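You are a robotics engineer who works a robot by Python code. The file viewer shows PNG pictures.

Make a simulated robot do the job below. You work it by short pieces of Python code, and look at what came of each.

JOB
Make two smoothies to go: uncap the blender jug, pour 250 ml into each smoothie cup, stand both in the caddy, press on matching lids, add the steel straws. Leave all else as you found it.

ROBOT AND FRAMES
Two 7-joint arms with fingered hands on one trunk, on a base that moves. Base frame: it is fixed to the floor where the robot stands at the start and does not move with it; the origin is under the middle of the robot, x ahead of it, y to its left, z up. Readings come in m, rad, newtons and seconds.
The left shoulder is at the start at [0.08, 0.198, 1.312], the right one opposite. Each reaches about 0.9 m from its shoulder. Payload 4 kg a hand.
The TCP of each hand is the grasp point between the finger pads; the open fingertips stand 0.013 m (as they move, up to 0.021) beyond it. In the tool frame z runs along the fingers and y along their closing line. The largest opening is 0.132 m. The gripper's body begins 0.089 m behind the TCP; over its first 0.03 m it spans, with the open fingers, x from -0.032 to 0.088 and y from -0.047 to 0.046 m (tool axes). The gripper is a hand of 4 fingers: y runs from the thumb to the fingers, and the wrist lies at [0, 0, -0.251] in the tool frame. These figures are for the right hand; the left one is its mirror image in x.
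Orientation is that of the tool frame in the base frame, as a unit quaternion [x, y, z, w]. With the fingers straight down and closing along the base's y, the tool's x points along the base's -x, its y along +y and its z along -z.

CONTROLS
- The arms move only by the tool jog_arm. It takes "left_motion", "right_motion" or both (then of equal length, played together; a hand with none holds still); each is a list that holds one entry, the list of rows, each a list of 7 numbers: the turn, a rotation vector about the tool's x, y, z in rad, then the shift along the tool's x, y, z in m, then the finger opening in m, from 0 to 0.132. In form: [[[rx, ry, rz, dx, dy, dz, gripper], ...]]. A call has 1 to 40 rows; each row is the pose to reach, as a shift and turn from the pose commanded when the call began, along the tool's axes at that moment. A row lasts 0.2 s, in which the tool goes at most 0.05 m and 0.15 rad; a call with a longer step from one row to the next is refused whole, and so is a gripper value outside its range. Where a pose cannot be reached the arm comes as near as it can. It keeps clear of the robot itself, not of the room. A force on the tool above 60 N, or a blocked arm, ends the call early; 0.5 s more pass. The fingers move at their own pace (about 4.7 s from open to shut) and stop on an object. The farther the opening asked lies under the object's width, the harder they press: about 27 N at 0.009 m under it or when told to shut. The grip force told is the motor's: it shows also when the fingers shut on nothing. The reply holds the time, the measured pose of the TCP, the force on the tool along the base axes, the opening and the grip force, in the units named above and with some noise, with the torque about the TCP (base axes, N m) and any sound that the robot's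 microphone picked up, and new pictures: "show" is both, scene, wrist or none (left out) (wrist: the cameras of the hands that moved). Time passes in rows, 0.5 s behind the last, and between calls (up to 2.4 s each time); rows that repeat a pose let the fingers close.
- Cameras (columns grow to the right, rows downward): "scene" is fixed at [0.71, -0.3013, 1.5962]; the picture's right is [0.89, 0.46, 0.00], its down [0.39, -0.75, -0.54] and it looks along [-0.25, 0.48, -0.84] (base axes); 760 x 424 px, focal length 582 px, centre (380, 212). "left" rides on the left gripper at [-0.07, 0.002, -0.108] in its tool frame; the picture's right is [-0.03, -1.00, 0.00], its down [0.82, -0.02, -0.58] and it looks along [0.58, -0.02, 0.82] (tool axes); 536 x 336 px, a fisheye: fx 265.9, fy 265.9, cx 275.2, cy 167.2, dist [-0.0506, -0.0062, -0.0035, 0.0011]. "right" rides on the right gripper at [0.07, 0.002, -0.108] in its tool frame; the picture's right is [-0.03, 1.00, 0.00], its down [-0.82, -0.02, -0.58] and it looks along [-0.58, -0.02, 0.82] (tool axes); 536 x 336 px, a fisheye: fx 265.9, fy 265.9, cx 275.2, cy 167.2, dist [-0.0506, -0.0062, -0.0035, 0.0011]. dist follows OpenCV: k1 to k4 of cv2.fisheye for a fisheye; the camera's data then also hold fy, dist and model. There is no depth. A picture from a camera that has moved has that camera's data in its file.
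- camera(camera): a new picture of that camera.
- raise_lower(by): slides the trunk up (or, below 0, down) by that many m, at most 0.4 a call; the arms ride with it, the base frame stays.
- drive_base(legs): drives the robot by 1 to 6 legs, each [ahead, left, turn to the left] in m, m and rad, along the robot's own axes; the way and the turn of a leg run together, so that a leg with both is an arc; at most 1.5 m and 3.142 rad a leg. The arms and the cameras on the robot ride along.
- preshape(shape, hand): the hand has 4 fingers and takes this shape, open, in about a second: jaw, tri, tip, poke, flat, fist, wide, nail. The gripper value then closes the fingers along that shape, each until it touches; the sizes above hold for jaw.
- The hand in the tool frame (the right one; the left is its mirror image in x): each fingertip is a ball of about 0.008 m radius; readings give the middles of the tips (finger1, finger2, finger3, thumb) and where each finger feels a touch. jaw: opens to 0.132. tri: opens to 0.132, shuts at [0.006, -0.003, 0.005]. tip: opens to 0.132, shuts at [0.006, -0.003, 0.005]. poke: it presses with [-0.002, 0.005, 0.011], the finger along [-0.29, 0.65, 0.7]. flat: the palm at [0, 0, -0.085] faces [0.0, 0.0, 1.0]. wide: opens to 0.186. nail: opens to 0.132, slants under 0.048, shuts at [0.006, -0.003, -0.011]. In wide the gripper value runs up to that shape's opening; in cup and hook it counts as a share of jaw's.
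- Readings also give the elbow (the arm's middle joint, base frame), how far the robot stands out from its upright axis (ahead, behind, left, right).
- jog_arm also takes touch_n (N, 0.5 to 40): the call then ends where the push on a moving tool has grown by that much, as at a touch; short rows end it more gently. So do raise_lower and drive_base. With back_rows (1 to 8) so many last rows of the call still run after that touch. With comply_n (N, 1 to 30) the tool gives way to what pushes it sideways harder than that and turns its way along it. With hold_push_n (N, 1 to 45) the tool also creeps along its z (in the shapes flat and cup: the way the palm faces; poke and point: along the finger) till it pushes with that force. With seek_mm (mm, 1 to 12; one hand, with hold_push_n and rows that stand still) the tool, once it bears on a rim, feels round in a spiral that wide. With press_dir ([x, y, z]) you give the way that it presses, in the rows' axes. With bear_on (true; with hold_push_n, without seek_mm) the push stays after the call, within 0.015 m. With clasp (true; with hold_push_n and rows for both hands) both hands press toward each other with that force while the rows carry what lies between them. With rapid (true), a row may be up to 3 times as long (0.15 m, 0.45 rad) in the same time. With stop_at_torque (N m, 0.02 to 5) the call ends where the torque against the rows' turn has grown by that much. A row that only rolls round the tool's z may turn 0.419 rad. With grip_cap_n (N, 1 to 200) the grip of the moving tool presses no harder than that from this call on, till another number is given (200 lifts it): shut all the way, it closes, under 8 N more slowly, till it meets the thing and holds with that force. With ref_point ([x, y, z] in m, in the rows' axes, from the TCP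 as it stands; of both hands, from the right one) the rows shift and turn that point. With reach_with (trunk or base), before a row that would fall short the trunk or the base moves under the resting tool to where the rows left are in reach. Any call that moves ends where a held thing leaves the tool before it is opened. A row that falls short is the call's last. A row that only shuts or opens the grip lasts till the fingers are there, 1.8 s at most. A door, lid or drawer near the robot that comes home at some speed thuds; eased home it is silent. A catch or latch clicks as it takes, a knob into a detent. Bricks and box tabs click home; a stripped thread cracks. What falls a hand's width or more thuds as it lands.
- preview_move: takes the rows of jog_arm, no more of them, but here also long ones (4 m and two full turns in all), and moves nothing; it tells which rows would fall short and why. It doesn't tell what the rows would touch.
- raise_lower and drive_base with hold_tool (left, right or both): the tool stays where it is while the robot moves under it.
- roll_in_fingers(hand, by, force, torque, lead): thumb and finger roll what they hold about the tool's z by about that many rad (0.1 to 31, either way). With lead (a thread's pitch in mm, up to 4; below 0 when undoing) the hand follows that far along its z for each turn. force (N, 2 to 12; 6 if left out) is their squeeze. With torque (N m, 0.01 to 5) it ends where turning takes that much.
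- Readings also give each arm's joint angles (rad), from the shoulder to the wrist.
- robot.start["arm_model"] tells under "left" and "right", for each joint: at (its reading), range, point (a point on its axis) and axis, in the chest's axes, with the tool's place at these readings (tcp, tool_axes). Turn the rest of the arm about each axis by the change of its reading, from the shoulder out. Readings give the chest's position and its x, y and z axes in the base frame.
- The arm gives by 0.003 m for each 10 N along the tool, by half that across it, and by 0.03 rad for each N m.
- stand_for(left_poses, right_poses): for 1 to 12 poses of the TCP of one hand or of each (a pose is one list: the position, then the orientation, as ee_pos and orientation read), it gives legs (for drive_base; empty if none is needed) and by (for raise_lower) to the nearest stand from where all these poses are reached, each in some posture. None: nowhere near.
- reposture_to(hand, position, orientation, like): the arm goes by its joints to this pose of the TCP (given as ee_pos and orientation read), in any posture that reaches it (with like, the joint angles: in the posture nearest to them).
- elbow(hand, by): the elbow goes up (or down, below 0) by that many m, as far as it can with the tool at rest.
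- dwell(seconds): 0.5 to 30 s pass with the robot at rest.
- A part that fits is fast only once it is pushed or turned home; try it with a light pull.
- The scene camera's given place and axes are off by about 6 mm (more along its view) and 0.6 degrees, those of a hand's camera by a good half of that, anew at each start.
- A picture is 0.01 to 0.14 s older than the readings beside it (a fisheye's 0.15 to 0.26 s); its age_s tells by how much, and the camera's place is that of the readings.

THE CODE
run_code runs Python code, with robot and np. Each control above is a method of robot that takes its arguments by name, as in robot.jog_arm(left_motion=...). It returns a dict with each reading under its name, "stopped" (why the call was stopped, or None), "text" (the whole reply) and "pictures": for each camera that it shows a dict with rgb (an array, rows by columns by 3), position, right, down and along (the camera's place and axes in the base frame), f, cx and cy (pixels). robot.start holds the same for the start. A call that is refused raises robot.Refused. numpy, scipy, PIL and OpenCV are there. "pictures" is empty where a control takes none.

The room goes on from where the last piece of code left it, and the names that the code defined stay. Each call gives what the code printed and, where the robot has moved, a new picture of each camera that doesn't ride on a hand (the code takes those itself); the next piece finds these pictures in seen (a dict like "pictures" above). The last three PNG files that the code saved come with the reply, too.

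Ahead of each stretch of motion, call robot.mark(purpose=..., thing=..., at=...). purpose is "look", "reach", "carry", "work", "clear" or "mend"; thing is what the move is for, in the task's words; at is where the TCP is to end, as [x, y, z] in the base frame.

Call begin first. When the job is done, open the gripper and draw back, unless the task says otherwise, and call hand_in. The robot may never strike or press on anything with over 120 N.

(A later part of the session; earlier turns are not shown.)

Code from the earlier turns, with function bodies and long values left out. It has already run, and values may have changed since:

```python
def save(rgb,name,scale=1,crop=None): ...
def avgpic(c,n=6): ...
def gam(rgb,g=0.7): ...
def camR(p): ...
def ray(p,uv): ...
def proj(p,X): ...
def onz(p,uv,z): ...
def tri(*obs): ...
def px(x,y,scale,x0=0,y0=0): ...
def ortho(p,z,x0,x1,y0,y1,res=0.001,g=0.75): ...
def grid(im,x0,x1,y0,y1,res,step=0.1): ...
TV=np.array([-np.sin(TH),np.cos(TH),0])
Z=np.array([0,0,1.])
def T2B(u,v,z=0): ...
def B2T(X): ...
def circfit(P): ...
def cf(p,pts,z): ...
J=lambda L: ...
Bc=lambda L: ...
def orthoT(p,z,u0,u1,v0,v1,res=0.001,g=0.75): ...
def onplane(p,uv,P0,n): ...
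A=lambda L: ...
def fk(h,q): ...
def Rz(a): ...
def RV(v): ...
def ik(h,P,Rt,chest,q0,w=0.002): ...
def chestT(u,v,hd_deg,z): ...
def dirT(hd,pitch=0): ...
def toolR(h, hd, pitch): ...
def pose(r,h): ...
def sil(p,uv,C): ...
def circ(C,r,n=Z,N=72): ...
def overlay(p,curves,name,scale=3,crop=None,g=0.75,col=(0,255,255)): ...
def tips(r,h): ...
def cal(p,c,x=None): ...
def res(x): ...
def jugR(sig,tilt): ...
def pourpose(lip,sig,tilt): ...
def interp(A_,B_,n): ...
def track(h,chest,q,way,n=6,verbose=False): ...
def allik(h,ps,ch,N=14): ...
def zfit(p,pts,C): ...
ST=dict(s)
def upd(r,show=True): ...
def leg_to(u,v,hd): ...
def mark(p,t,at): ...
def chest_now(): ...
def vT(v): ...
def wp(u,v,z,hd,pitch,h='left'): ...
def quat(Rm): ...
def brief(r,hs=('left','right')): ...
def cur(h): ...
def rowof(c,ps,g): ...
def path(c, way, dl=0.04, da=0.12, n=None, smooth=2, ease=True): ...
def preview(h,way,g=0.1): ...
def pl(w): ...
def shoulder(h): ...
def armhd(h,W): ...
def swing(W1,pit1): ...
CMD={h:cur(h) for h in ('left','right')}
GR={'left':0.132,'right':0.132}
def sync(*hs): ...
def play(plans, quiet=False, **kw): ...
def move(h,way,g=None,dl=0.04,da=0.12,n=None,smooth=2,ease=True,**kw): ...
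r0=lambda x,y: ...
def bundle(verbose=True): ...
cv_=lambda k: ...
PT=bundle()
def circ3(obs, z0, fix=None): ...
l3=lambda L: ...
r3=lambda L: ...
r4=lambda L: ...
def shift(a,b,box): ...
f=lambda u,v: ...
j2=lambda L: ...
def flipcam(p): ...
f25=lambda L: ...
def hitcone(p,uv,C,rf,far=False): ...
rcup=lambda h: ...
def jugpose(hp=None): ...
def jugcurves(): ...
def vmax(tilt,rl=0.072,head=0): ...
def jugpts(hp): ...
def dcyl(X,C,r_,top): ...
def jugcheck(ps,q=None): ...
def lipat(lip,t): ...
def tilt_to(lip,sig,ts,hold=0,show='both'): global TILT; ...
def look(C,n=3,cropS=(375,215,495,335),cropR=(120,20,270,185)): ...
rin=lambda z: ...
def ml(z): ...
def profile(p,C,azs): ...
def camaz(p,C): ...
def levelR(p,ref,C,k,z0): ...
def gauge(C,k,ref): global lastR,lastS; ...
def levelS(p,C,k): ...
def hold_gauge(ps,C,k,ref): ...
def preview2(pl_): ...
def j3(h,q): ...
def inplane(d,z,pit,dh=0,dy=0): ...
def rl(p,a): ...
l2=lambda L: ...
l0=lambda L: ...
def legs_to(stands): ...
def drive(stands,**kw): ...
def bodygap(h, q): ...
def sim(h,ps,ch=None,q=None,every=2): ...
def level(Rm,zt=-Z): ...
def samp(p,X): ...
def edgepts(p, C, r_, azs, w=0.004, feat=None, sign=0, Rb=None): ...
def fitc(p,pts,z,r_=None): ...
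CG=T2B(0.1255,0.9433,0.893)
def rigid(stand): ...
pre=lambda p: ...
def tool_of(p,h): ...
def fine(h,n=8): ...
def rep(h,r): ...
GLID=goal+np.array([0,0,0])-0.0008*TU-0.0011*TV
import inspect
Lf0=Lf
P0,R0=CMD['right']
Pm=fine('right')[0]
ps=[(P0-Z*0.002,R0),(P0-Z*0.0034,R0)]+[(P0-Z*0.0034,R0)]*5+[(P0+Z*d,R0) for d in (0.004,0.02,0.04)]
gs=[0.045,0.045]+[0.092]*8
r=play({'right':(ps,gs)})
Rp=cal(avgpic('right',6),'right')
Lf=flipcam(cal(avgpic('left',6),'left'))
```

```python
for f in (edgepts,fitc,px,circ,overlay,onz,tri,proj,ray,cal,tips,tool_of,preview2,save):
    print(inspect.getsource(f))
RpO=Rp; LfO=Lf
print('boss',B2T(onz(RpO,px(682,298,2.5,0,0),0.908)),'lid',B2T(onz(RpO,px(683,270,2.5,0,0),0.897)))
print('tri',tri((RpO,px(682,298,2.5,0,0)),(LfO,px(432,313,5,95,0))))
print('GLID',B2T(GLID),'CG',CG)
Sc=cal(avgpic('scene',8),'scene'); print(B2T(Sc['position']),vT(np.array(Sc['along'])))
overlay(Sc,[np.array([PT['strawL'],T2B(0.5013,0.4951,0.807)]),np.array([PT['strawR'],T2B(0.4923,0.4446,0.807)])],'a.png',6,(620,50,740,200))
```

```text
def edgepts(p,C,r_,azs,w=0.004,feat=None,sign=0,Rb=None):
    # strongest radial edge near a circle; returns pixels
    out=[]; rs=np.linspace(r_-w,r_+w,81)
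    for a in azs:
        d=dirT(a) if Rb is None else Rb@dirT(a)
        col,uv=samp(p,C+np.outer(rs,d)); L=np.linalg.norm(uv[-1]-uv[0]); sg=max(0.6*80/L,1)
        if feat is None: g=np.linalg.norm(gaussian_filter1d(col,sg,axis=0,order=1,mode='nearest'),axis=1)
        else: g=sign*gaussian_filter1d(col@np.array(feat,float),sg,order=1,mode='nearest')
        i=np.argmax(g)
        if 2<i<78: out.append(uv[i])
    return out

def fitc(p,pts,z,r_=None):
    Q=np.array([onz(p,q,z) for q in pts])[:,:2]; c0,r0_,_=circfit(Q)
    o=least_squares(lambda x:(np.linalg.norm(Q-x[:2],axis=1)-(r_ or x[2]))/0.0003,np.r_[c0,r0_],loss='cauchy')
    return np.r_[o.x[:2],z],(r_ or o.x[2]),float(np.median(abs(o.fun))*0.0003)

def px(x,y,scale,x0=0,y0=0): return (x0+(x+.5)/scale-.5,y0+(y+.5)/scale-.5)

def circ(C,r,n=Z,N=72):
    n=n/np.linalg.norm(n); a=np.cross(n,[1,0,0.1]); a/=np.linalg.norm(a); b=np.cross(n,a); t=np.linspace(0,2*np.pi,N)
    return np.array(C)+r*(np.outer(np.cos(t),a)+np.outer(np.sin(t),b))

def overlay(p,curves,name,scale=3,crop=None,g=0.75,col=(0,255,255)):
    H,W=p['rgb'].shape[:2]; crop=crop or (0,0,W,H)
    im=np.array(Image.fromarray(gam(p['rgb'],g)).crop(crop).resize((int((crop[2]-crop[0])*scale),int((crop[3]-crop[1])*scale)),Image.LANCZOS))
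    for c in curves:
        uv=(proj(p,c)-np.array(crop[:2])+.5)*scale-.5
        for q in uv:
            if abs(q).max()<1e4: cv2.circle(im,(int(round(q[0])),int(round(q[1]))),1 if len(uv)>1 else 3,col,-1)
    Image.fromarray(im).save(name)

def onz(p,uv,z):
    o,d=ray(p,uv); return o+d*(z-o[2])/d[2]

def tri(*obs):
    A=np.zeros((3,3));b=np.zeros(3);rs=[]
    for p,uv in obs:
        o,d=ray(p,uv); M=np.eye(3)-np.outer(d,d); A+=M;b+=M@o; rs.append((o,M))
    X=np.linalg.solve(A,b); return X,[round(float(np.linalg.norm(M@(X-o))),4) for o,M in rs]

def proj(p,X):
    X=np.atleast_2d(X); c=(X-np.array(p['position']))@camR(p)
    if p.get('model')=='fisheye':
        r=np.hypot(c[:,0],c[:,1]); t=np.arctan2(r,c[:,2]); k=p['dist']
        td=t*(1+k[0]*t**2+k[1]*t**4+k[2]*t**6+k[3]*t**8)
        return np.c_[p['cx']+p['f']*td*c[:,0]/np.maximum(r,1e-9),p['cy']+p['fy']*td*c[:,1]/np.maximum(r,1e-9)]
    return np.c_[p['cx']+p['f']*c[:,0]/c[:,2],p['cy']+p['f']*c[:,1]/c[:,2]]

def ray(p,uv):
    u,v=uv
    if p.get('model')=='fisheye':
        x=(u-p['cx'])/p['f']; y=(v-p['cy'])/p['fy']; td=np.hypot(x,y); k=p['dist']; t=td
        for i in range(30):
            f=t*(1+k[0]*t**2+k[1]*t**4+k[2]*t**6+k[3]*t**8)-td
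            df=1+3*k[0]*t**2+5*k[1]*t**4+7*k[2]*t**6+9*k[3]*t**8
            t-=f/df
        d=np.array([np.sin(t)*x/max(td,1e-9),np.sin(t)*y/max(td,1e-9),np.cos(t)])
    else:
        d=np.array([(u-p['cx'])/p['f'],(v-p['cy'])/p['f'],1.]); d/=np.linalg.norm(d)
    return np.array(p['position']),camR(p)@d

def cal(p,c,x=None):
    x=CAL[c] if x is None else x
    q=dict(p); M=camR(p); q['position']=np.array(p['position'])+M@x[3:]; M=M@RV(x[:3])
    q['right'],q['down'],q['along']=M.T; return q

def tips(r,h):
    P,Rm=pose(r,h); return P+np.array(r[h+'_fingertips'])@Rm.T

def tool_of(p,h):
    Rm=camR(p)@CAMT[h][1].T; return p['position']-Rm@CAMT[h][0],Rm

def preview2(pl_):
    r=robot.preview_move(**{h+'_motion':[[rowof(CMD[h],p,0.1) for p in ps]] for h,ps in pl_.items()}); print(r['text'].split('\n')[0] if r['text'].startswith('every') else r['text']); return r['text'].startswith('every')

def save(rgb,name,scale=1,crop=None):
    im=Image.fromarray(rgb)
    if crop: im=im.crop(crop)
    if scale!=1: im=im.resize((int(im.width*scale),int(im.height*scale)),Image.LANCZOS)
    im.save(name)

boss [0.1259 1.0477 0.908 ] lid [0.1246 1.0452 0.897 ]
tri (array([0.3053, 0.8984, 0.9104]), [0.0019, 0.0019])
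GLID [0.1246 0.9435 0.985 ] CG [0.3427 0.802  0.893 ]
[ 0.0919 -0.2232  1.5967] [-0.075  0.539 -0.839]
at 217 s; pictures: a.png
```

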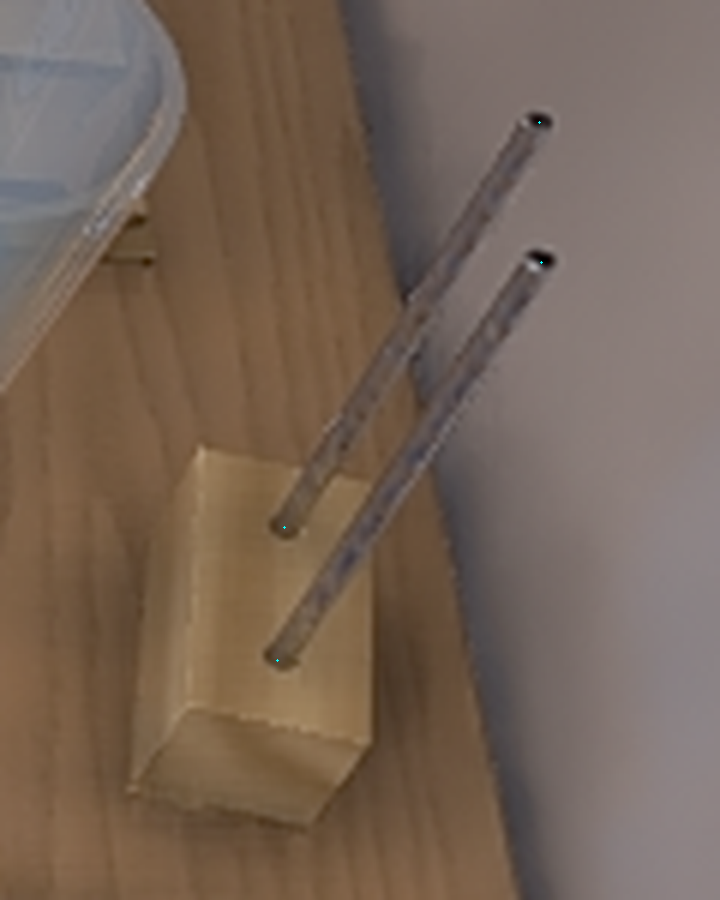

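```python
ch=chest_now()
qL,e,ptsL=ik('left',*cur('left'),ch,np.array(ST['left_joint angles']),0.01)
for p in ptsL: print('L',B2T(p).round(3))
print('Lcam',B2T(LfO['position']))
GP=np.array([0.018,0,0.005])  # pinch point of the camera-side finger pair
def pinch(X,R): return (np.array(X)-R@GP,R)
for hd in (180,200,220):
    Rs=toolR('right',hd,96)
    hov=pinch(PT['strawL']+Z*0.05,Rs)
    way=[(T2B(0.17,1.01,1.0),toolR('right',240,91)),(T2B(0.43,0.74,1.04),toolR('right',hd+15,95)),hov]
    ps=path(CMD['right'],way)
    q,g,e=sim('right',ps,every=0); print(hd,'to straw',q.round(2),g,e)
    for nm,C in (('g',T2B(0.125,0.9433,1.11)),('o',T2B(0.126,1.048,1.11))):
        ps2=path(hov,[pinch(T2B(0.42,0.8,1.1),Rs),pinch(C,Rs),pinch(C-Z*0.15,Rs)])
        q2=q.copy(); dm=9; gm=9; em=0
        LL=np.vstack([np.linspace(a,b,10) for a,b in zip(ptsL,list(ptsL[1:])+[cur('left')[0]])])
        for p in ps2:
            q2,e,pts=ik('right',*p,ch,q2,0.01); gm=min(gm,bodygap('right',q2)); em=max(em,e)
            for X in (p[0]+p[1]@[0.088,0,-0.12],p[0]+p[1]@[0.05,0,-0.25]):
                dm=min(dm,np.linalg.norm(LL-X,axis=1).min())
        print('  ',nm,q2.round(2),'gap %.3f err %.3f to left axis %.3f'%(gm,em,dm))
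```

```text
L [-0.2    0.912  1.516]
L [-0.2    0.912  1.416]
L [-0.173  0.943  1.253]
L [-0.063  1.07   1.218]
L [-0.004  1.138  1.165]
L [0.13  1.293 1.13 ]
L [0.122 1.273 1.063]
Lcam [0.1367 1.3123 0.9707]
180 to straw [0.72 0.16 0.94 0.8  2.35 2.26 0.6 ] 0.04105620129962262 4.964198586922669e-05
   g [-0.73 -0.3   0.97  1.25  2.11  2.42  1.9 ] gap 0.043 err 0.003 to left axis 0.168
   o [-0.79  0.22  0.59  1.07  2.17  2.34  2.02] gap 0.058 err 0.000 to left axis 0.096
200 to straw [0.73 0.14 1.   0.74 2.39 2.25 0.26] 0.04068761252810421 5.190071304557595e-05
   g [-0.73 -0.28  0.91  1.31  2.15  2.4   1.57] gap 0.042 err 0.000 to left axis 0.190
   o [-0.79  0.2   0.59  1.08  2.22  2.29  1.7 ] gap 0.057 err 0.000 to left axis 0.119
220 to straw [ 0.73  0.14  1.05  0.67  2.42  2.24 -0.09] 0.04033034335933271 5.1875845700443845e-05
   g [-0.72 -0.27  0.88  1.34  2.19  2.37  1.24] gap 0.041 err 0.000 to left axis 0.216
   o [-0.78  0.17  0.66  1.04  2.28  2.23  1.4 ] gap 0.056 err 0.000 to left axis 0.147
at 217 s; pictures: none, as the robot has not moved
```

```python
RS=toolR('right',200,96)
hov=pinch(PT['strawL']+Z*0.05,RS)
way=[(T2B(0.17,1.01,1.0),toolR('right',241,91)),(T2B(0.43,0.74,1.04),toolR('right',215,95)),hov]
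ps=path(CMD['right'],way,dl=0.045)
if preview2({'right':ps}):
    mark('reach','steel straw',pinch(PT['strawL']-Z*0.015,RS)[0])
    r=play({'right':(ps,0.028)})
    print(r['right_fingertips'])
    Rp=cal(avgpic('right',8),'right'); R1=Rp; Sc=cal(avgpic('scene',6),'scene')
    overlay(Rp,[np.array([PT['strawL']]),np.array([PT['strawR']]),np.array([T2B(0.5013,0.4951,0.807),T2B(0.4923,0.4446,0.807)]),tips(r,'right')],'b.png',2.5,g=0.85)
    overlay(Sc,[tips(r,'right')],'a.png',5,(580,0,760,200))
```

```text
every row is in reach
t 220.7 stopped None chest z 1.4226
right T [0.5183 0.5006 1.0207] F [0.6, -0.3, 0.1] M [-0.01, 0.0, -0.01] w 0.0269 g 0.1 q [0.726, 0.141, 0.948, 0.801, 2.377, 2.26, 0.253]
   right joints allow a turn about the tool's z of : [2.967, -3.491]
   stops so far : 1
[[0.0178, 0.0217, 0.0044], [-0.0175, 0.0215, 0.0048], [-0.0177, -0.022, 0.0049], [0.0174, -0.0214, 0.0064]]
at 221 s; pictures: scene, b.png, a.png
```

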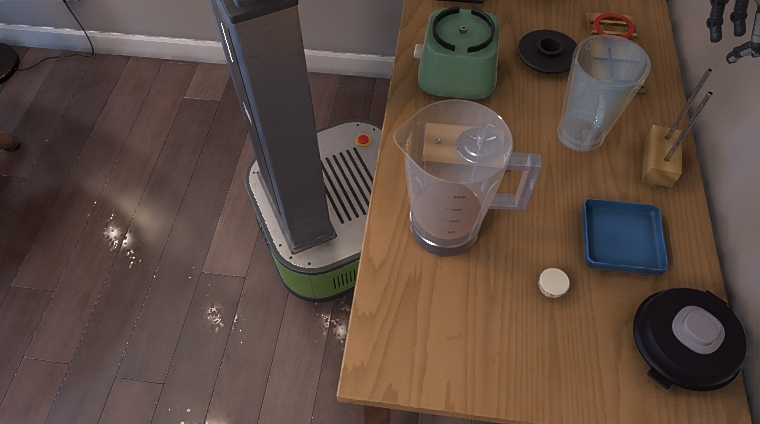

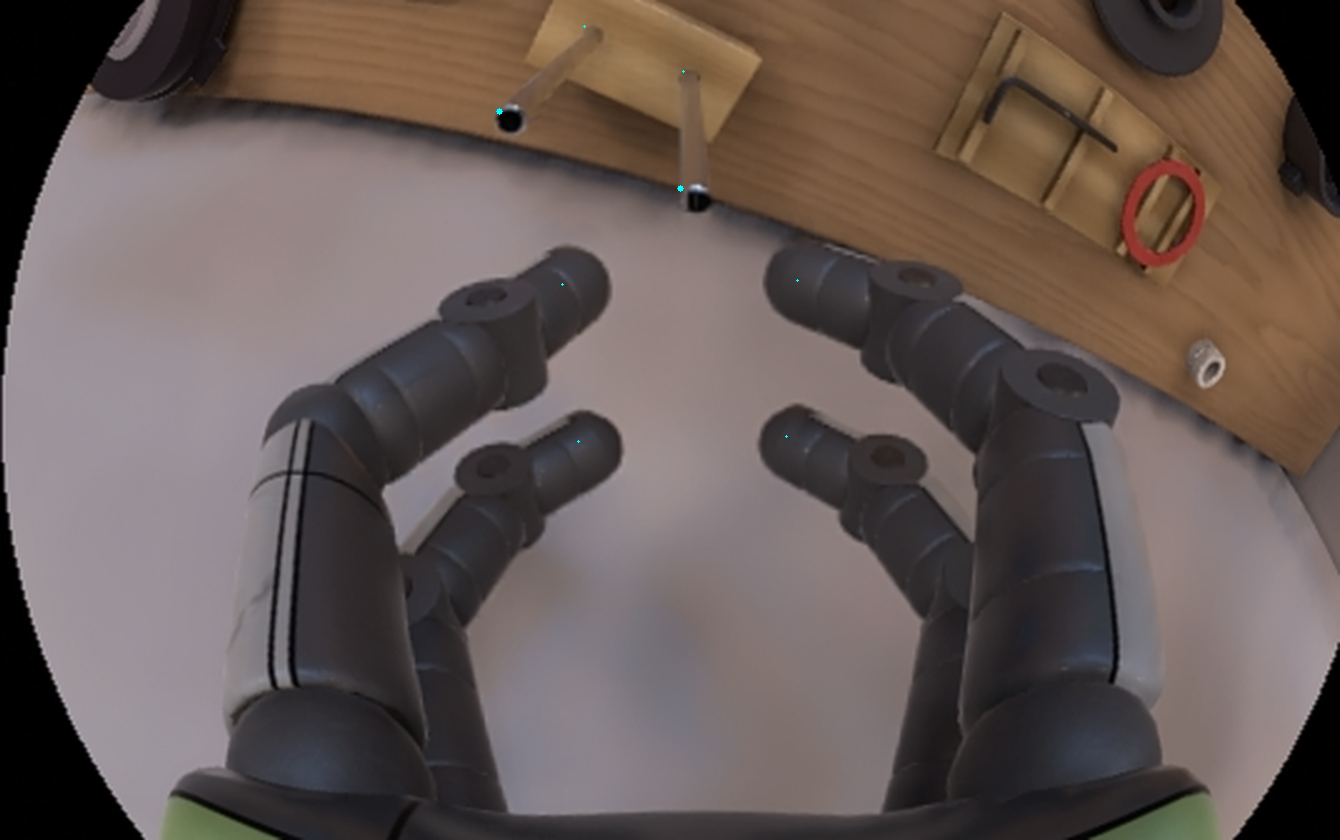

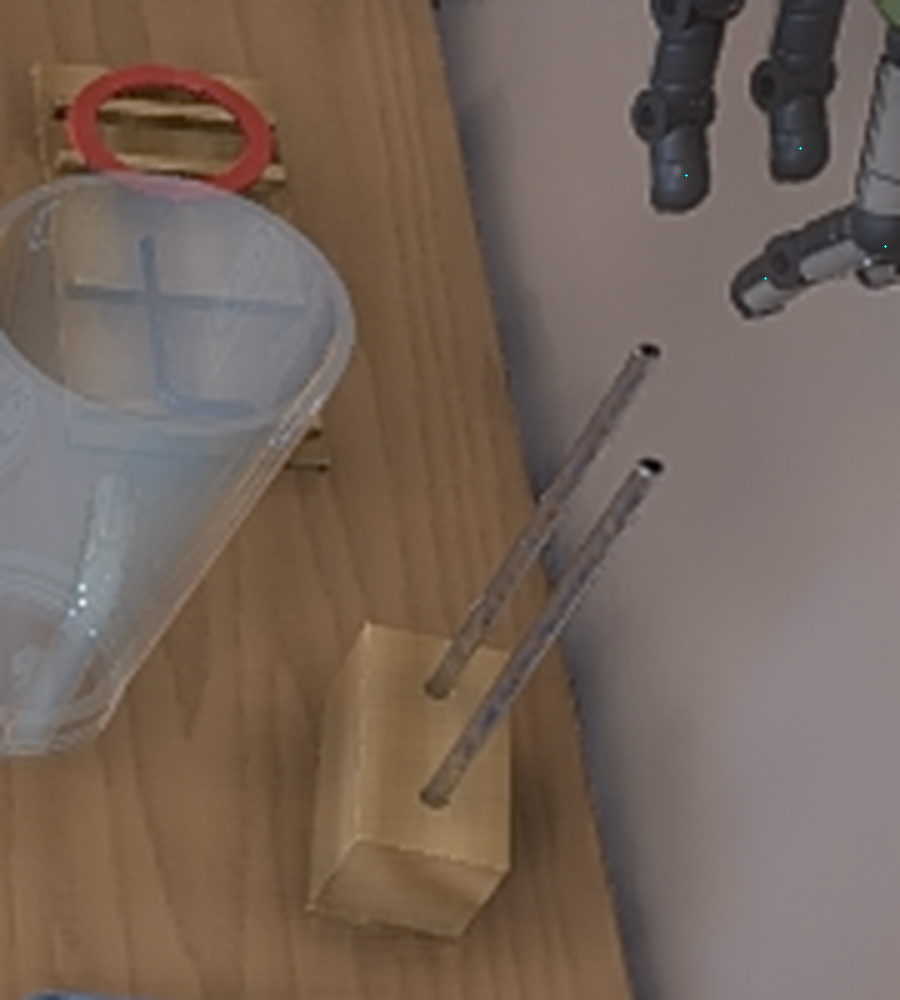

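```python
S1=Sc
c=fine('right'); w=0.0217
TT=np.array([[0.018,w,0.005],[-0.018,w,0.005],[-0.018,-w,0.005],[0.018,-w,0.005]])
TW=c[0]+TT@c[1].T
def sil(p,X,rad=0.008): return circ(X,rad,X-np.array(p['position']),48)
overlay(R1,[sil(R1,X) for X in TW],'b.png',7,(190,20,360,200),g=0.8)
overlay(S1,[sil(S1,X) for X in TW],'a.png',12,(690,15,760,105),g=0.8)
```

```text
at 221 s; pictures: b.png, a.png
```

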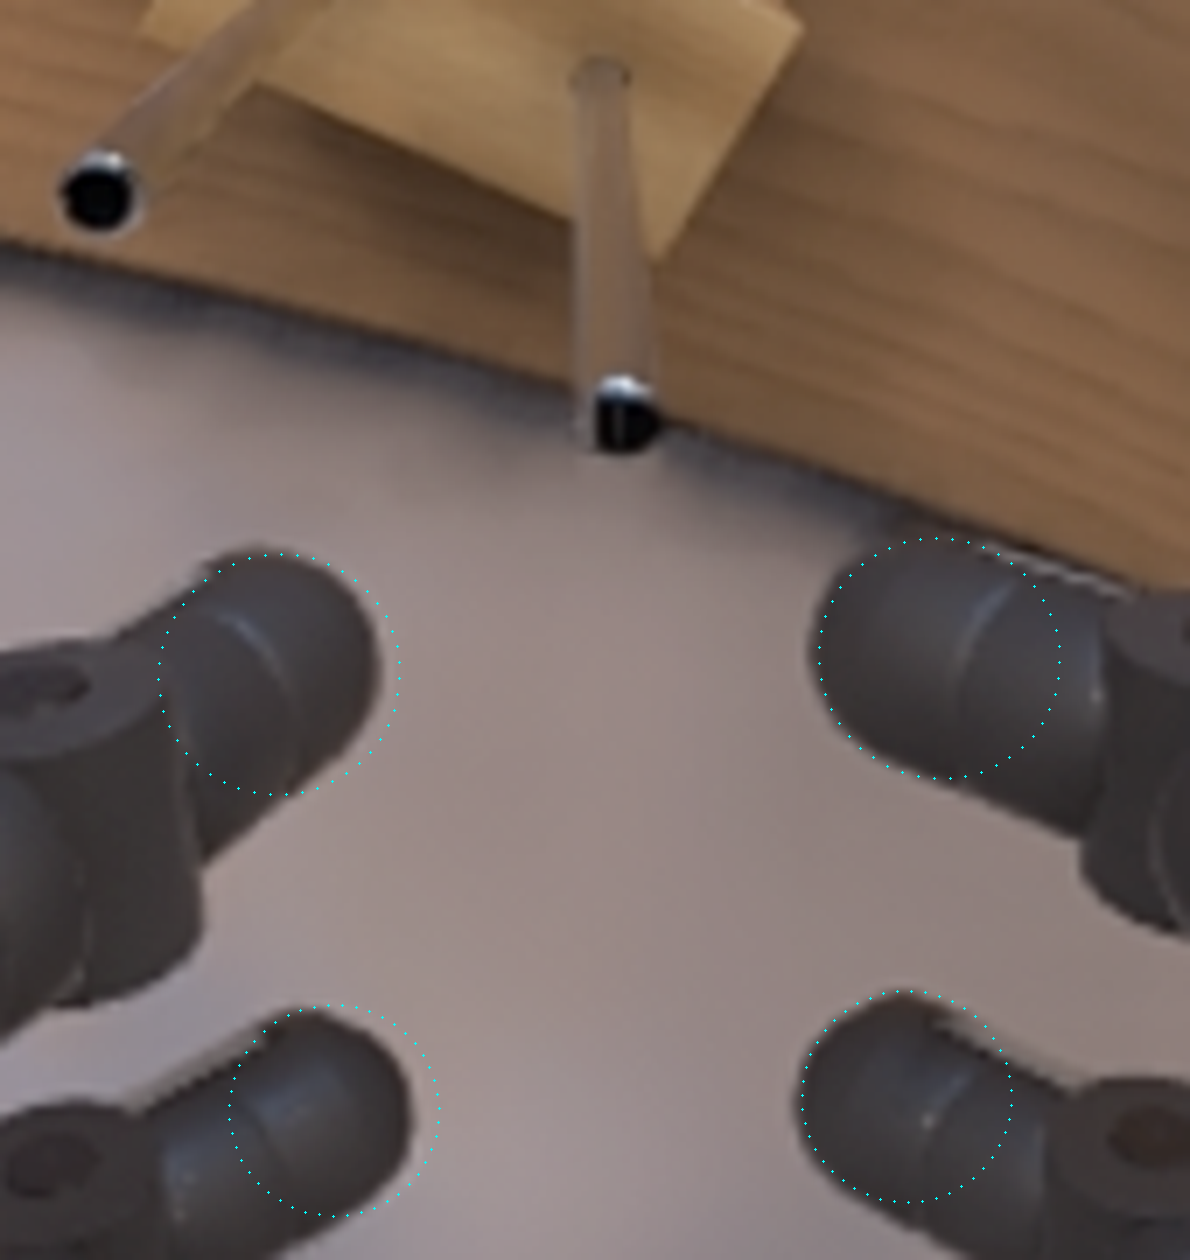

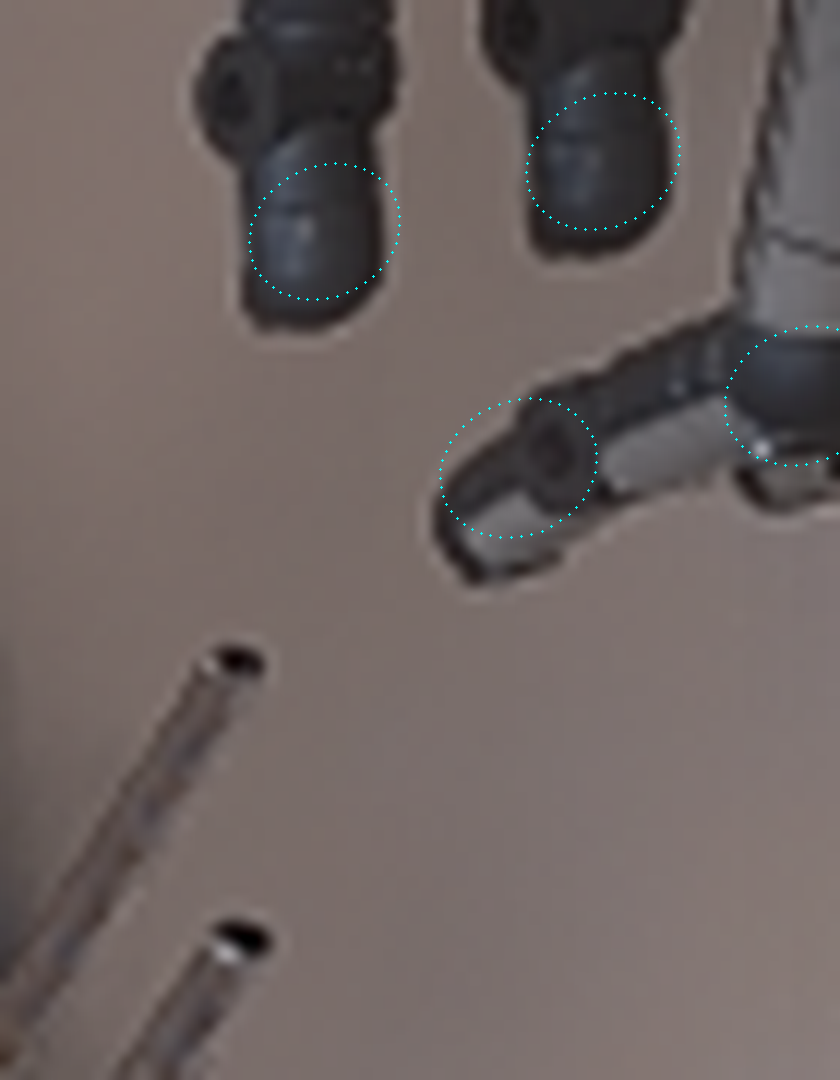

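```python
dR=np.array([2.1,0.4]); dS=np.array([0.9,-1.4])
uL=np.array(px(619,420,7,190,20))+dR; uR=np.array(px(101,195,7,190,20))+dR
sL=np.array(px(232,663,12,690,15))+dS; sR=np.array(px(238,941,12,690,15))+dS
for nm,a,b in (('L',uL,sL),('R',uR,sR)):
    X,e=tri((R1,a),(S1,b)); print(nm,B2T(X),e,'on z .9645',B2T(onz(R1,a,0.9645)),'on z .962',B2T(onz(R1,a,0.962))); PT['s'+nm]=X
print('baseL',B2T(onz(R1,np.array(px(601,80,7,190,20))+dR*0.5,0.807)),'baseR',B2T(onz(R1,np.array(px(593,36,2.5))+dR*0.5,0.807)))
print('pinch now',B2T(c[0]+c[1]@GP),'cmd',B2T(CMD['right'][0]+CMD['right'][1]@GP))
```

```text
L [0.5055 0.5016 0.9621] [0.0001, 0.0001] on z .9645 [0.5045 0.5012 0.9645] on z .962 [0.5055 0.5016 0.962 ]
R [0.4971 0.4513 0.9624] [0.0001, 0.0001] on z .9645 [0.4964 0.4517 0.9645] on z .962 [0.4972 0.4512 0.962 ]
baseL [0.5039 0.5004 0.807 ] baseR [0.4961 0.4513 0.807 ]
pinch now [0.5027 0.4978 1.0135] cmd [0.5028 0.4953 1.0146]
at 221 s; pictures: none, as the robot has not moved
```

```python
GL_=T2B(0.5053,0.5014,0.943); goal=pinch(GL_,RS)[0]
tg=pinch(GL_-TV*0.0012+Z*0.0005,RS)
ps=path(CMD['right'],[(tg[0]+Z*0.035,RS),tg],dl=0.025)
r=play({'right':(ps,0.02)})
R2=cal(avgpic('right',10),'right'); S2=cal(avgpic('scene',6),'scene'); c=fine('right',12)
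print('pinch now',B2T(c[0]+c[1]@GP),'straw in tool',c[1].T@(GL_-c[0]))
w=0.0177; TT=np.array([[0.018,w,0.005],[-0.018,w,0.005],[-0.018,-w,0.005],[0.018,-w,0.005]]); TW=c[0]+TT@c[1].T
overlay(R2,[sil(R2,X) for X in TW]+[circ(PT['sL'],0.004),circ(PT['sR'],0.004)],'b.png',5,(140,20,360,220),g=0.8)
overlay(S2,[sil(S2,X) for X in TW],'a.png',12,(670,50,750,130),g=0.8)
```

```text
t 223.0 stopped None chest z 1.4226
right T [0.5193 0.5047 0.9502] F [-1.0, 0.9, -0.3] M [0.03, -0.01, -0.03] w 0.0202 g 0.1 q [0.716, 0.161, 0.757, 0.831, 2.513, 2.03, 0.393]
   right joints allow a turn about the tool's z of : [2.618, -3.491]
   stops so far : 1
pinch now [0.5039 0.5021 0.9436] straw in tool [ 0.017  -0.0011  0.0057]
at 223 s; pictures: scene, b.png, a.png
```

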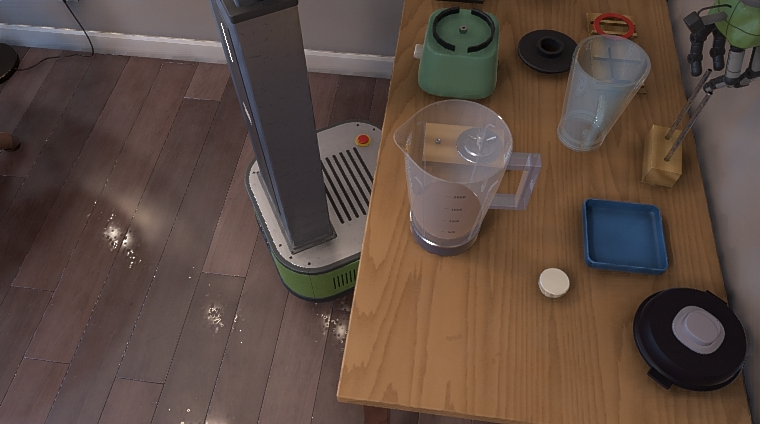

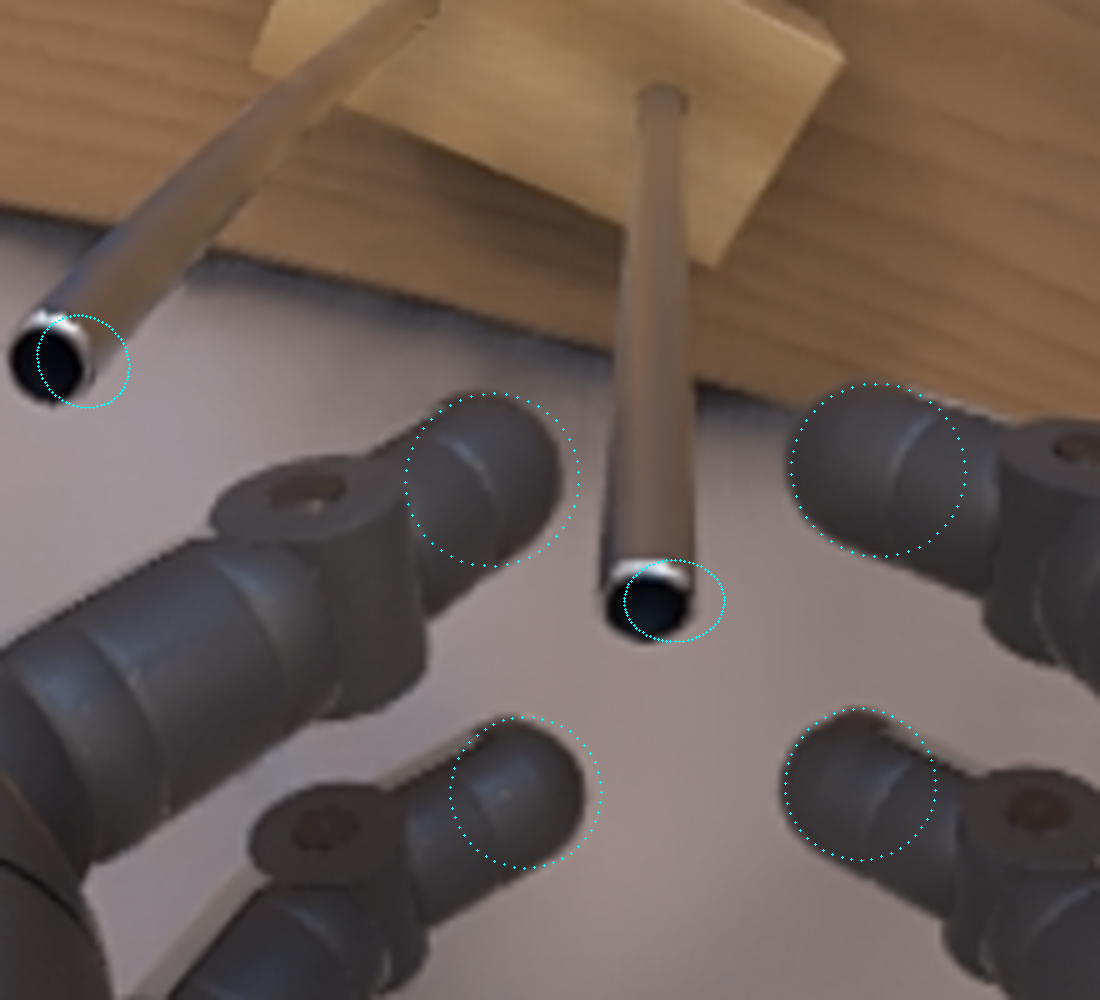

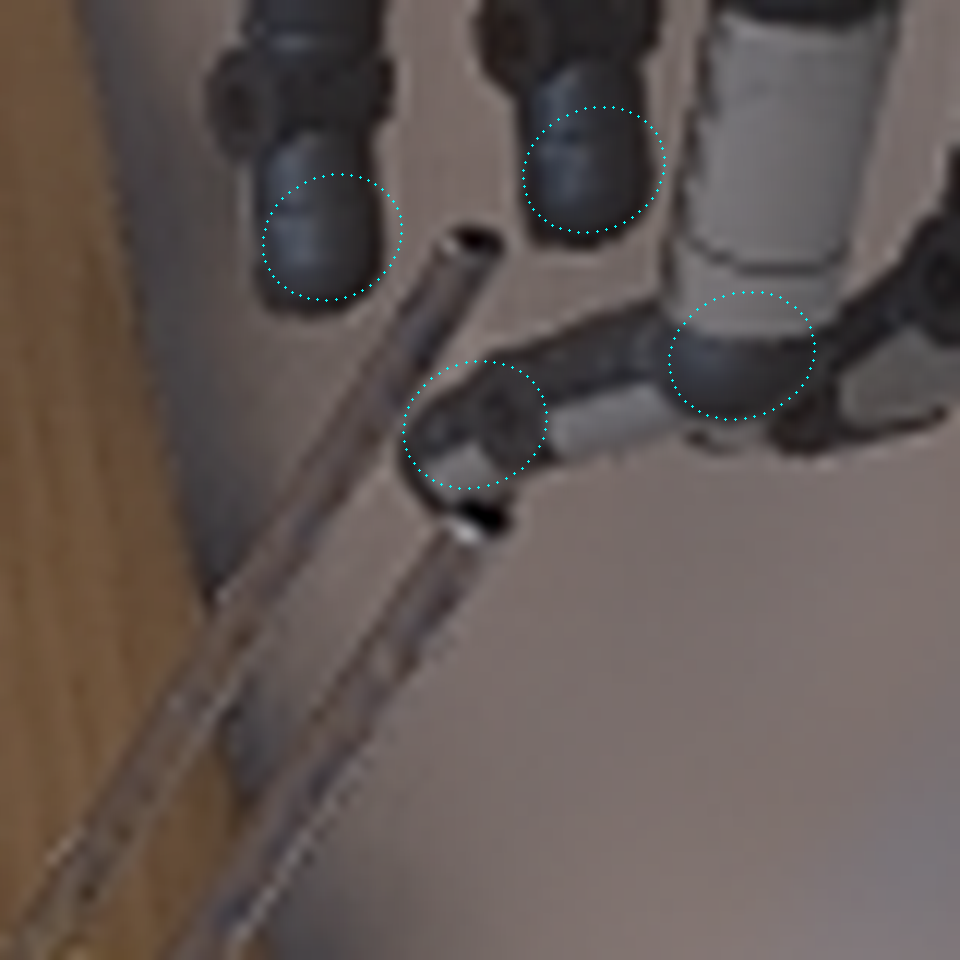

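```python
P0=CMD['right'][0]+RS@np.array([-0.001,-0.0018,0])
mark('reach','steel straw',P0)
r=play({'right':([(P0,RS)]*6,[0.02,0.014,0.0,0.0,0.0,0.0])},grip_cap_n=12)
print(r['right_fingertips'],r.get('right_touch'))
R3=cal(avgpic('right',10),'right'); S3=cal(avgpic('scene',6),'scene'); c=fine('right',12)
print('pinch now',B2T(c[0]+c[1]@GP))
overlay(R3,[circ(PT['sL'],0.004),circ(PT['sR'],0.004)],'b.png',5,(140,20,360,220),g=0.8)
overlay(S3,[],'a.png',8,(650,50,750,170),g=0.8)
```

```text
t 225.2 stopped None chest z 1.4226
right T [0.5201 0.5051 0.9506] F [0.1, 0.4, -0.5] M [0.01, 0.02, 0.02] w 0.002 g 11.7 q [0.717, 0.171, 0.75, 0.824, 2.515, 2.025, 0.393]
   left_mean force : [-0.12, -0.17, 0.14]
   right_mean force : [-0.05, 0.22, 0.1]
   right_touch : [[0.0203, 0.0039, 0.0053], None, None, [0.0208, -0.0038, 0.0044]]
   right joints allow a turn about the tool's z of : [2.618, -3.491]
   stops so far : 1
[[0.0186, 0.0093, 0.0044], [-0.0185, 0.0059, 0.0038], [-0.0178, -0.0046, 0.0042], [0.0173, -0.009, 0.0053]] [[0.0203, 0.0039, 0.0053], None, None, [0.0208, -0.0038, 0.0044]]
pinch now [0.5053 0.5001 0.9437]
at 225 s; pictures: scene, b.png, a.png
```

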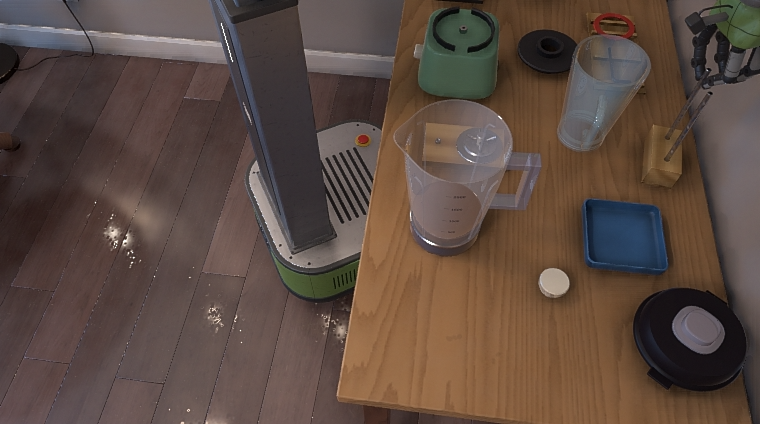

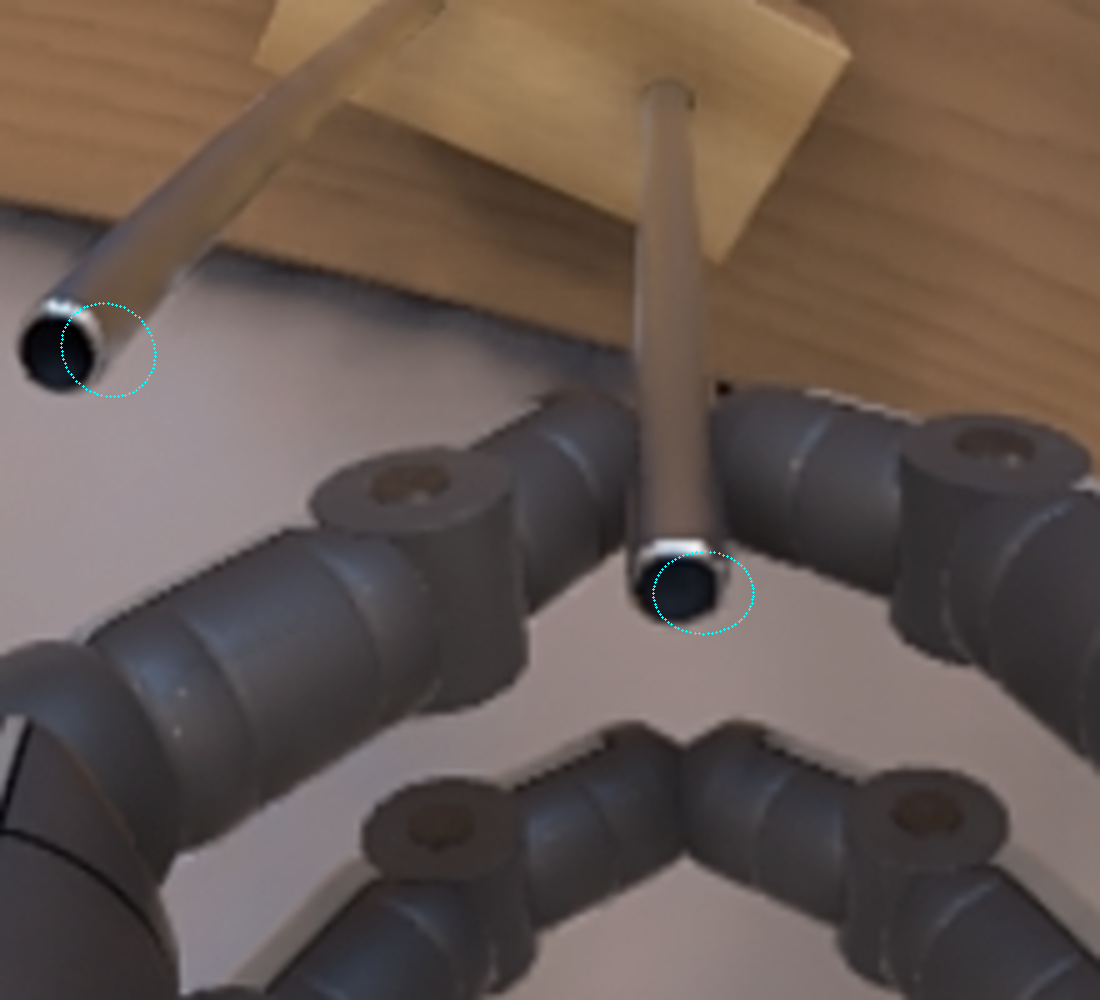

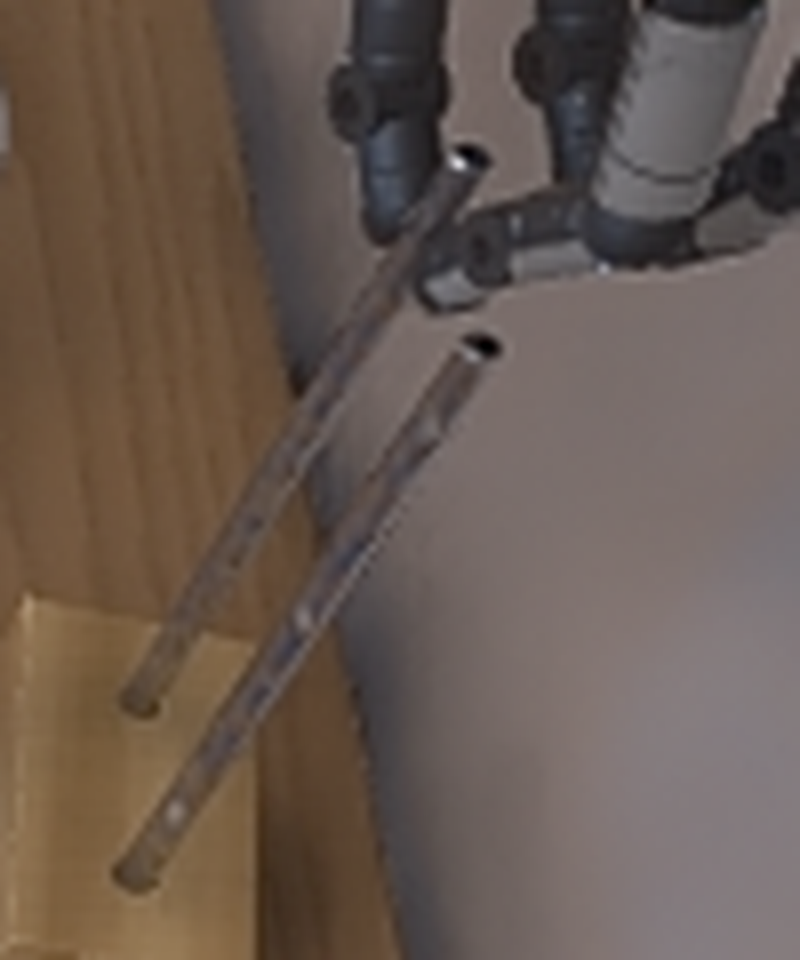

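```python
P0=CMD['right'][0]
HG=T2B(0.125,0.9433,0.908)
mark('carry','steel straw',pinch(HG+Z*0.045,RS)[0])
r=play({'right':([(P0+Z*d,RS) for d in (0.005,0.014,0.024,0.03)],None)})
print(r['right_fingertips'],r.get('right_touch'))
R4=cal(avgpic('right',10),'right')
BOX=(265,126,287,146)
print(shift(R3,R4,BOX))
q=robot.camera(camera='right'); print([k for k in q.keys()], q.get('t'))
R5=cal(avgpic('right',10),'right'); print(shift(R3,R5,BOX))
overlay(R5,[],'b.png',5,(140,20,360,220),g=0.8)
```

```text
t 226.3 stopped None chest z 1.4226
right T [0.5203 0.504  0.9811] F [-0.8, -0.1, 0.1] M [0.01, 0.0, -0.02] w 0.0019 g 12.1 q [0.719, 0.154, 0.829, 0.834, 2.456, 2.131, 0.335]
   right_touch : [[0.0204, 0.0038, 0.005], None, None, [0.0201, -0.0042, 0.0052]]
   right joints allow a turn about the tool's z of : [2.793, -3.491]
   stops so far : 1
[[0.0186, 0.0093, 0.0044], [-0.0185, 0.0059, 0.0038], [-0.0178, -0.0046, 0.0042], [0.0173, -0.009, 0.0053]] [[0.0204, 0.0038, 0.005], None, None, [0.0201, -0.0042, 0.0052]]
(array([-0.0568, -0.0679], dtype=float32), 0.9981605884721734)
['stopped', 'text', 'taken', 'pictures'] None
(array([-0.0268, -0.0557], dtype=float32), 0.9981709006396627)
at 226 s; pictures: scene, b.png
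```

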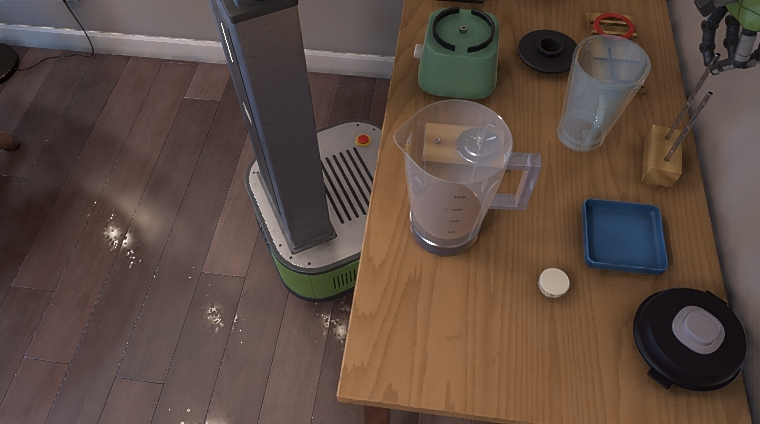

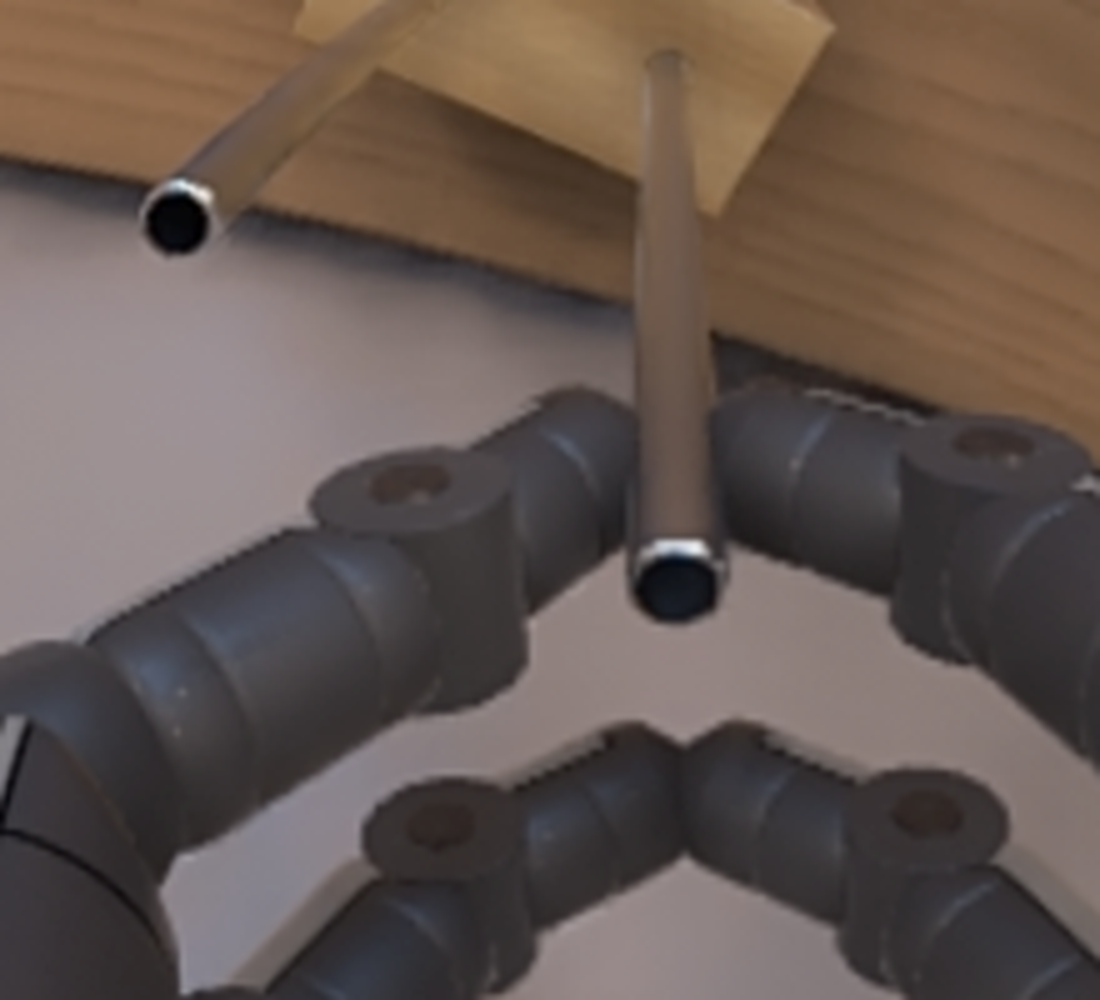

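```python
GP=np.array([0.0202,0,0.005])
P0=CMD['right'][0]
RG=toolR('right',195,96)
way=[(P0+Z*0.07,RS),pinch(T2B(0.47,0.66,1.10),RS),pinch(T2B(0.37,0.83,1.125),RG),pinch(T2B(0.24,0.925,1.125),RG),pinch(T2B(0.125,0.9433,1.107),RG)]
ps=path(CMD['right'],way,dl=0.036)
q,g,e=sim('right',ps,every=3); print(g,e)
if g>0.02 and preview2({'right':ps}):
    r=play({'right':(ps,None)})
    R6=cal(avgpic('right',10),'right'); print(shift(R3,R6,BOX))
    Lf=flipcam(cal(avgpic('left',8),'left')); c=fine('right',12); print('pinch now',B2T(c[0]+c[1]@GP))
    overlay(R6,[],'b.png',9,(225,0,325,110),g=0.8)
    save(gam(Lf['rgb'][10:110,135:235],0.85),'a.png',9)
```

```text
r [0.523 0.505 0.998] [0.72 0.16 0.86 0.82 2.43 2.18 0.31] e 0.000 gap 0.142 elbow [0.2  0.54 1.2 ]
r [0.513 0.552 1.067] [0.62 0.09 1.09 0.81 2.25 2.43 0.24] e 0.000 gap 0.132 elbow [0.2  0.56 1.23]
r [0.492 0.647 1.1  ] [0.42 0.02 1.23 0.81 2.12 2.58 0.33] e 0.000 gap 0.117 elbow [0.18 0.6  1.24]
r [0.447 0.737 1.118] [ 0.19 -0.07  1.35  0.85  1.99  2.7   0.47] e 0.000 gap 0.091 elbow [0.16 0.63 1.24]
r [0.393 0.824 1.13 ] [-0.04 -0.1   1.4   0.84  1.87  2.8   0.64] e 0.000 gap 0.066 elbow [0.14 0.66 1.24]
r [0.314 0.89  1.132] [-0.28 -0.19  1.48  0.86  1.78  2.86  0.82] e 0.000 gap 0.054 elbow [0.1  0.68 1.25]
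r [0.225 0.935 1.127] [-0.53 -0.29  1.55  0.87  1.76  2.86  1.05] e 0.000 gap 0.072 elbow [0.07 0.68 1.24]
r [0.144 0.948 1.114] [-0.73 -0.4   1.58  0.94  1.74  2.86  1.25] e 0.000 gap 0.090 elbow [0.04 0.67 1.24]
0.05280552300172883 4.113113443465819e-05
every row is in reach
t 231.2 stopped None chest z 1.4215
right T [0.1415 0.9505 1.113 ] F [-0.4, 0.0, -0.3] M [0.02, 0.02, -0.03] w 0.0019 g 11.6 q [-0.733, -0.405, 1.574, 0.949, 1.723, 2.88, 1.234]
   right_touch : [[0.0203, 0.0039, 0.0056], None, None, [0.02, -0.0038, 0.0046]]
   right joints allow a turn about the tool's z of : [1.745, -4.363]
   stops so far : 1
(array([-0.0483,  0.3263], dtype=float32), 0.9561079940872456)
pinch now [0.1231 0.9476 1.1054]
at 231 s; pictures: scene, b.png, a.png
```

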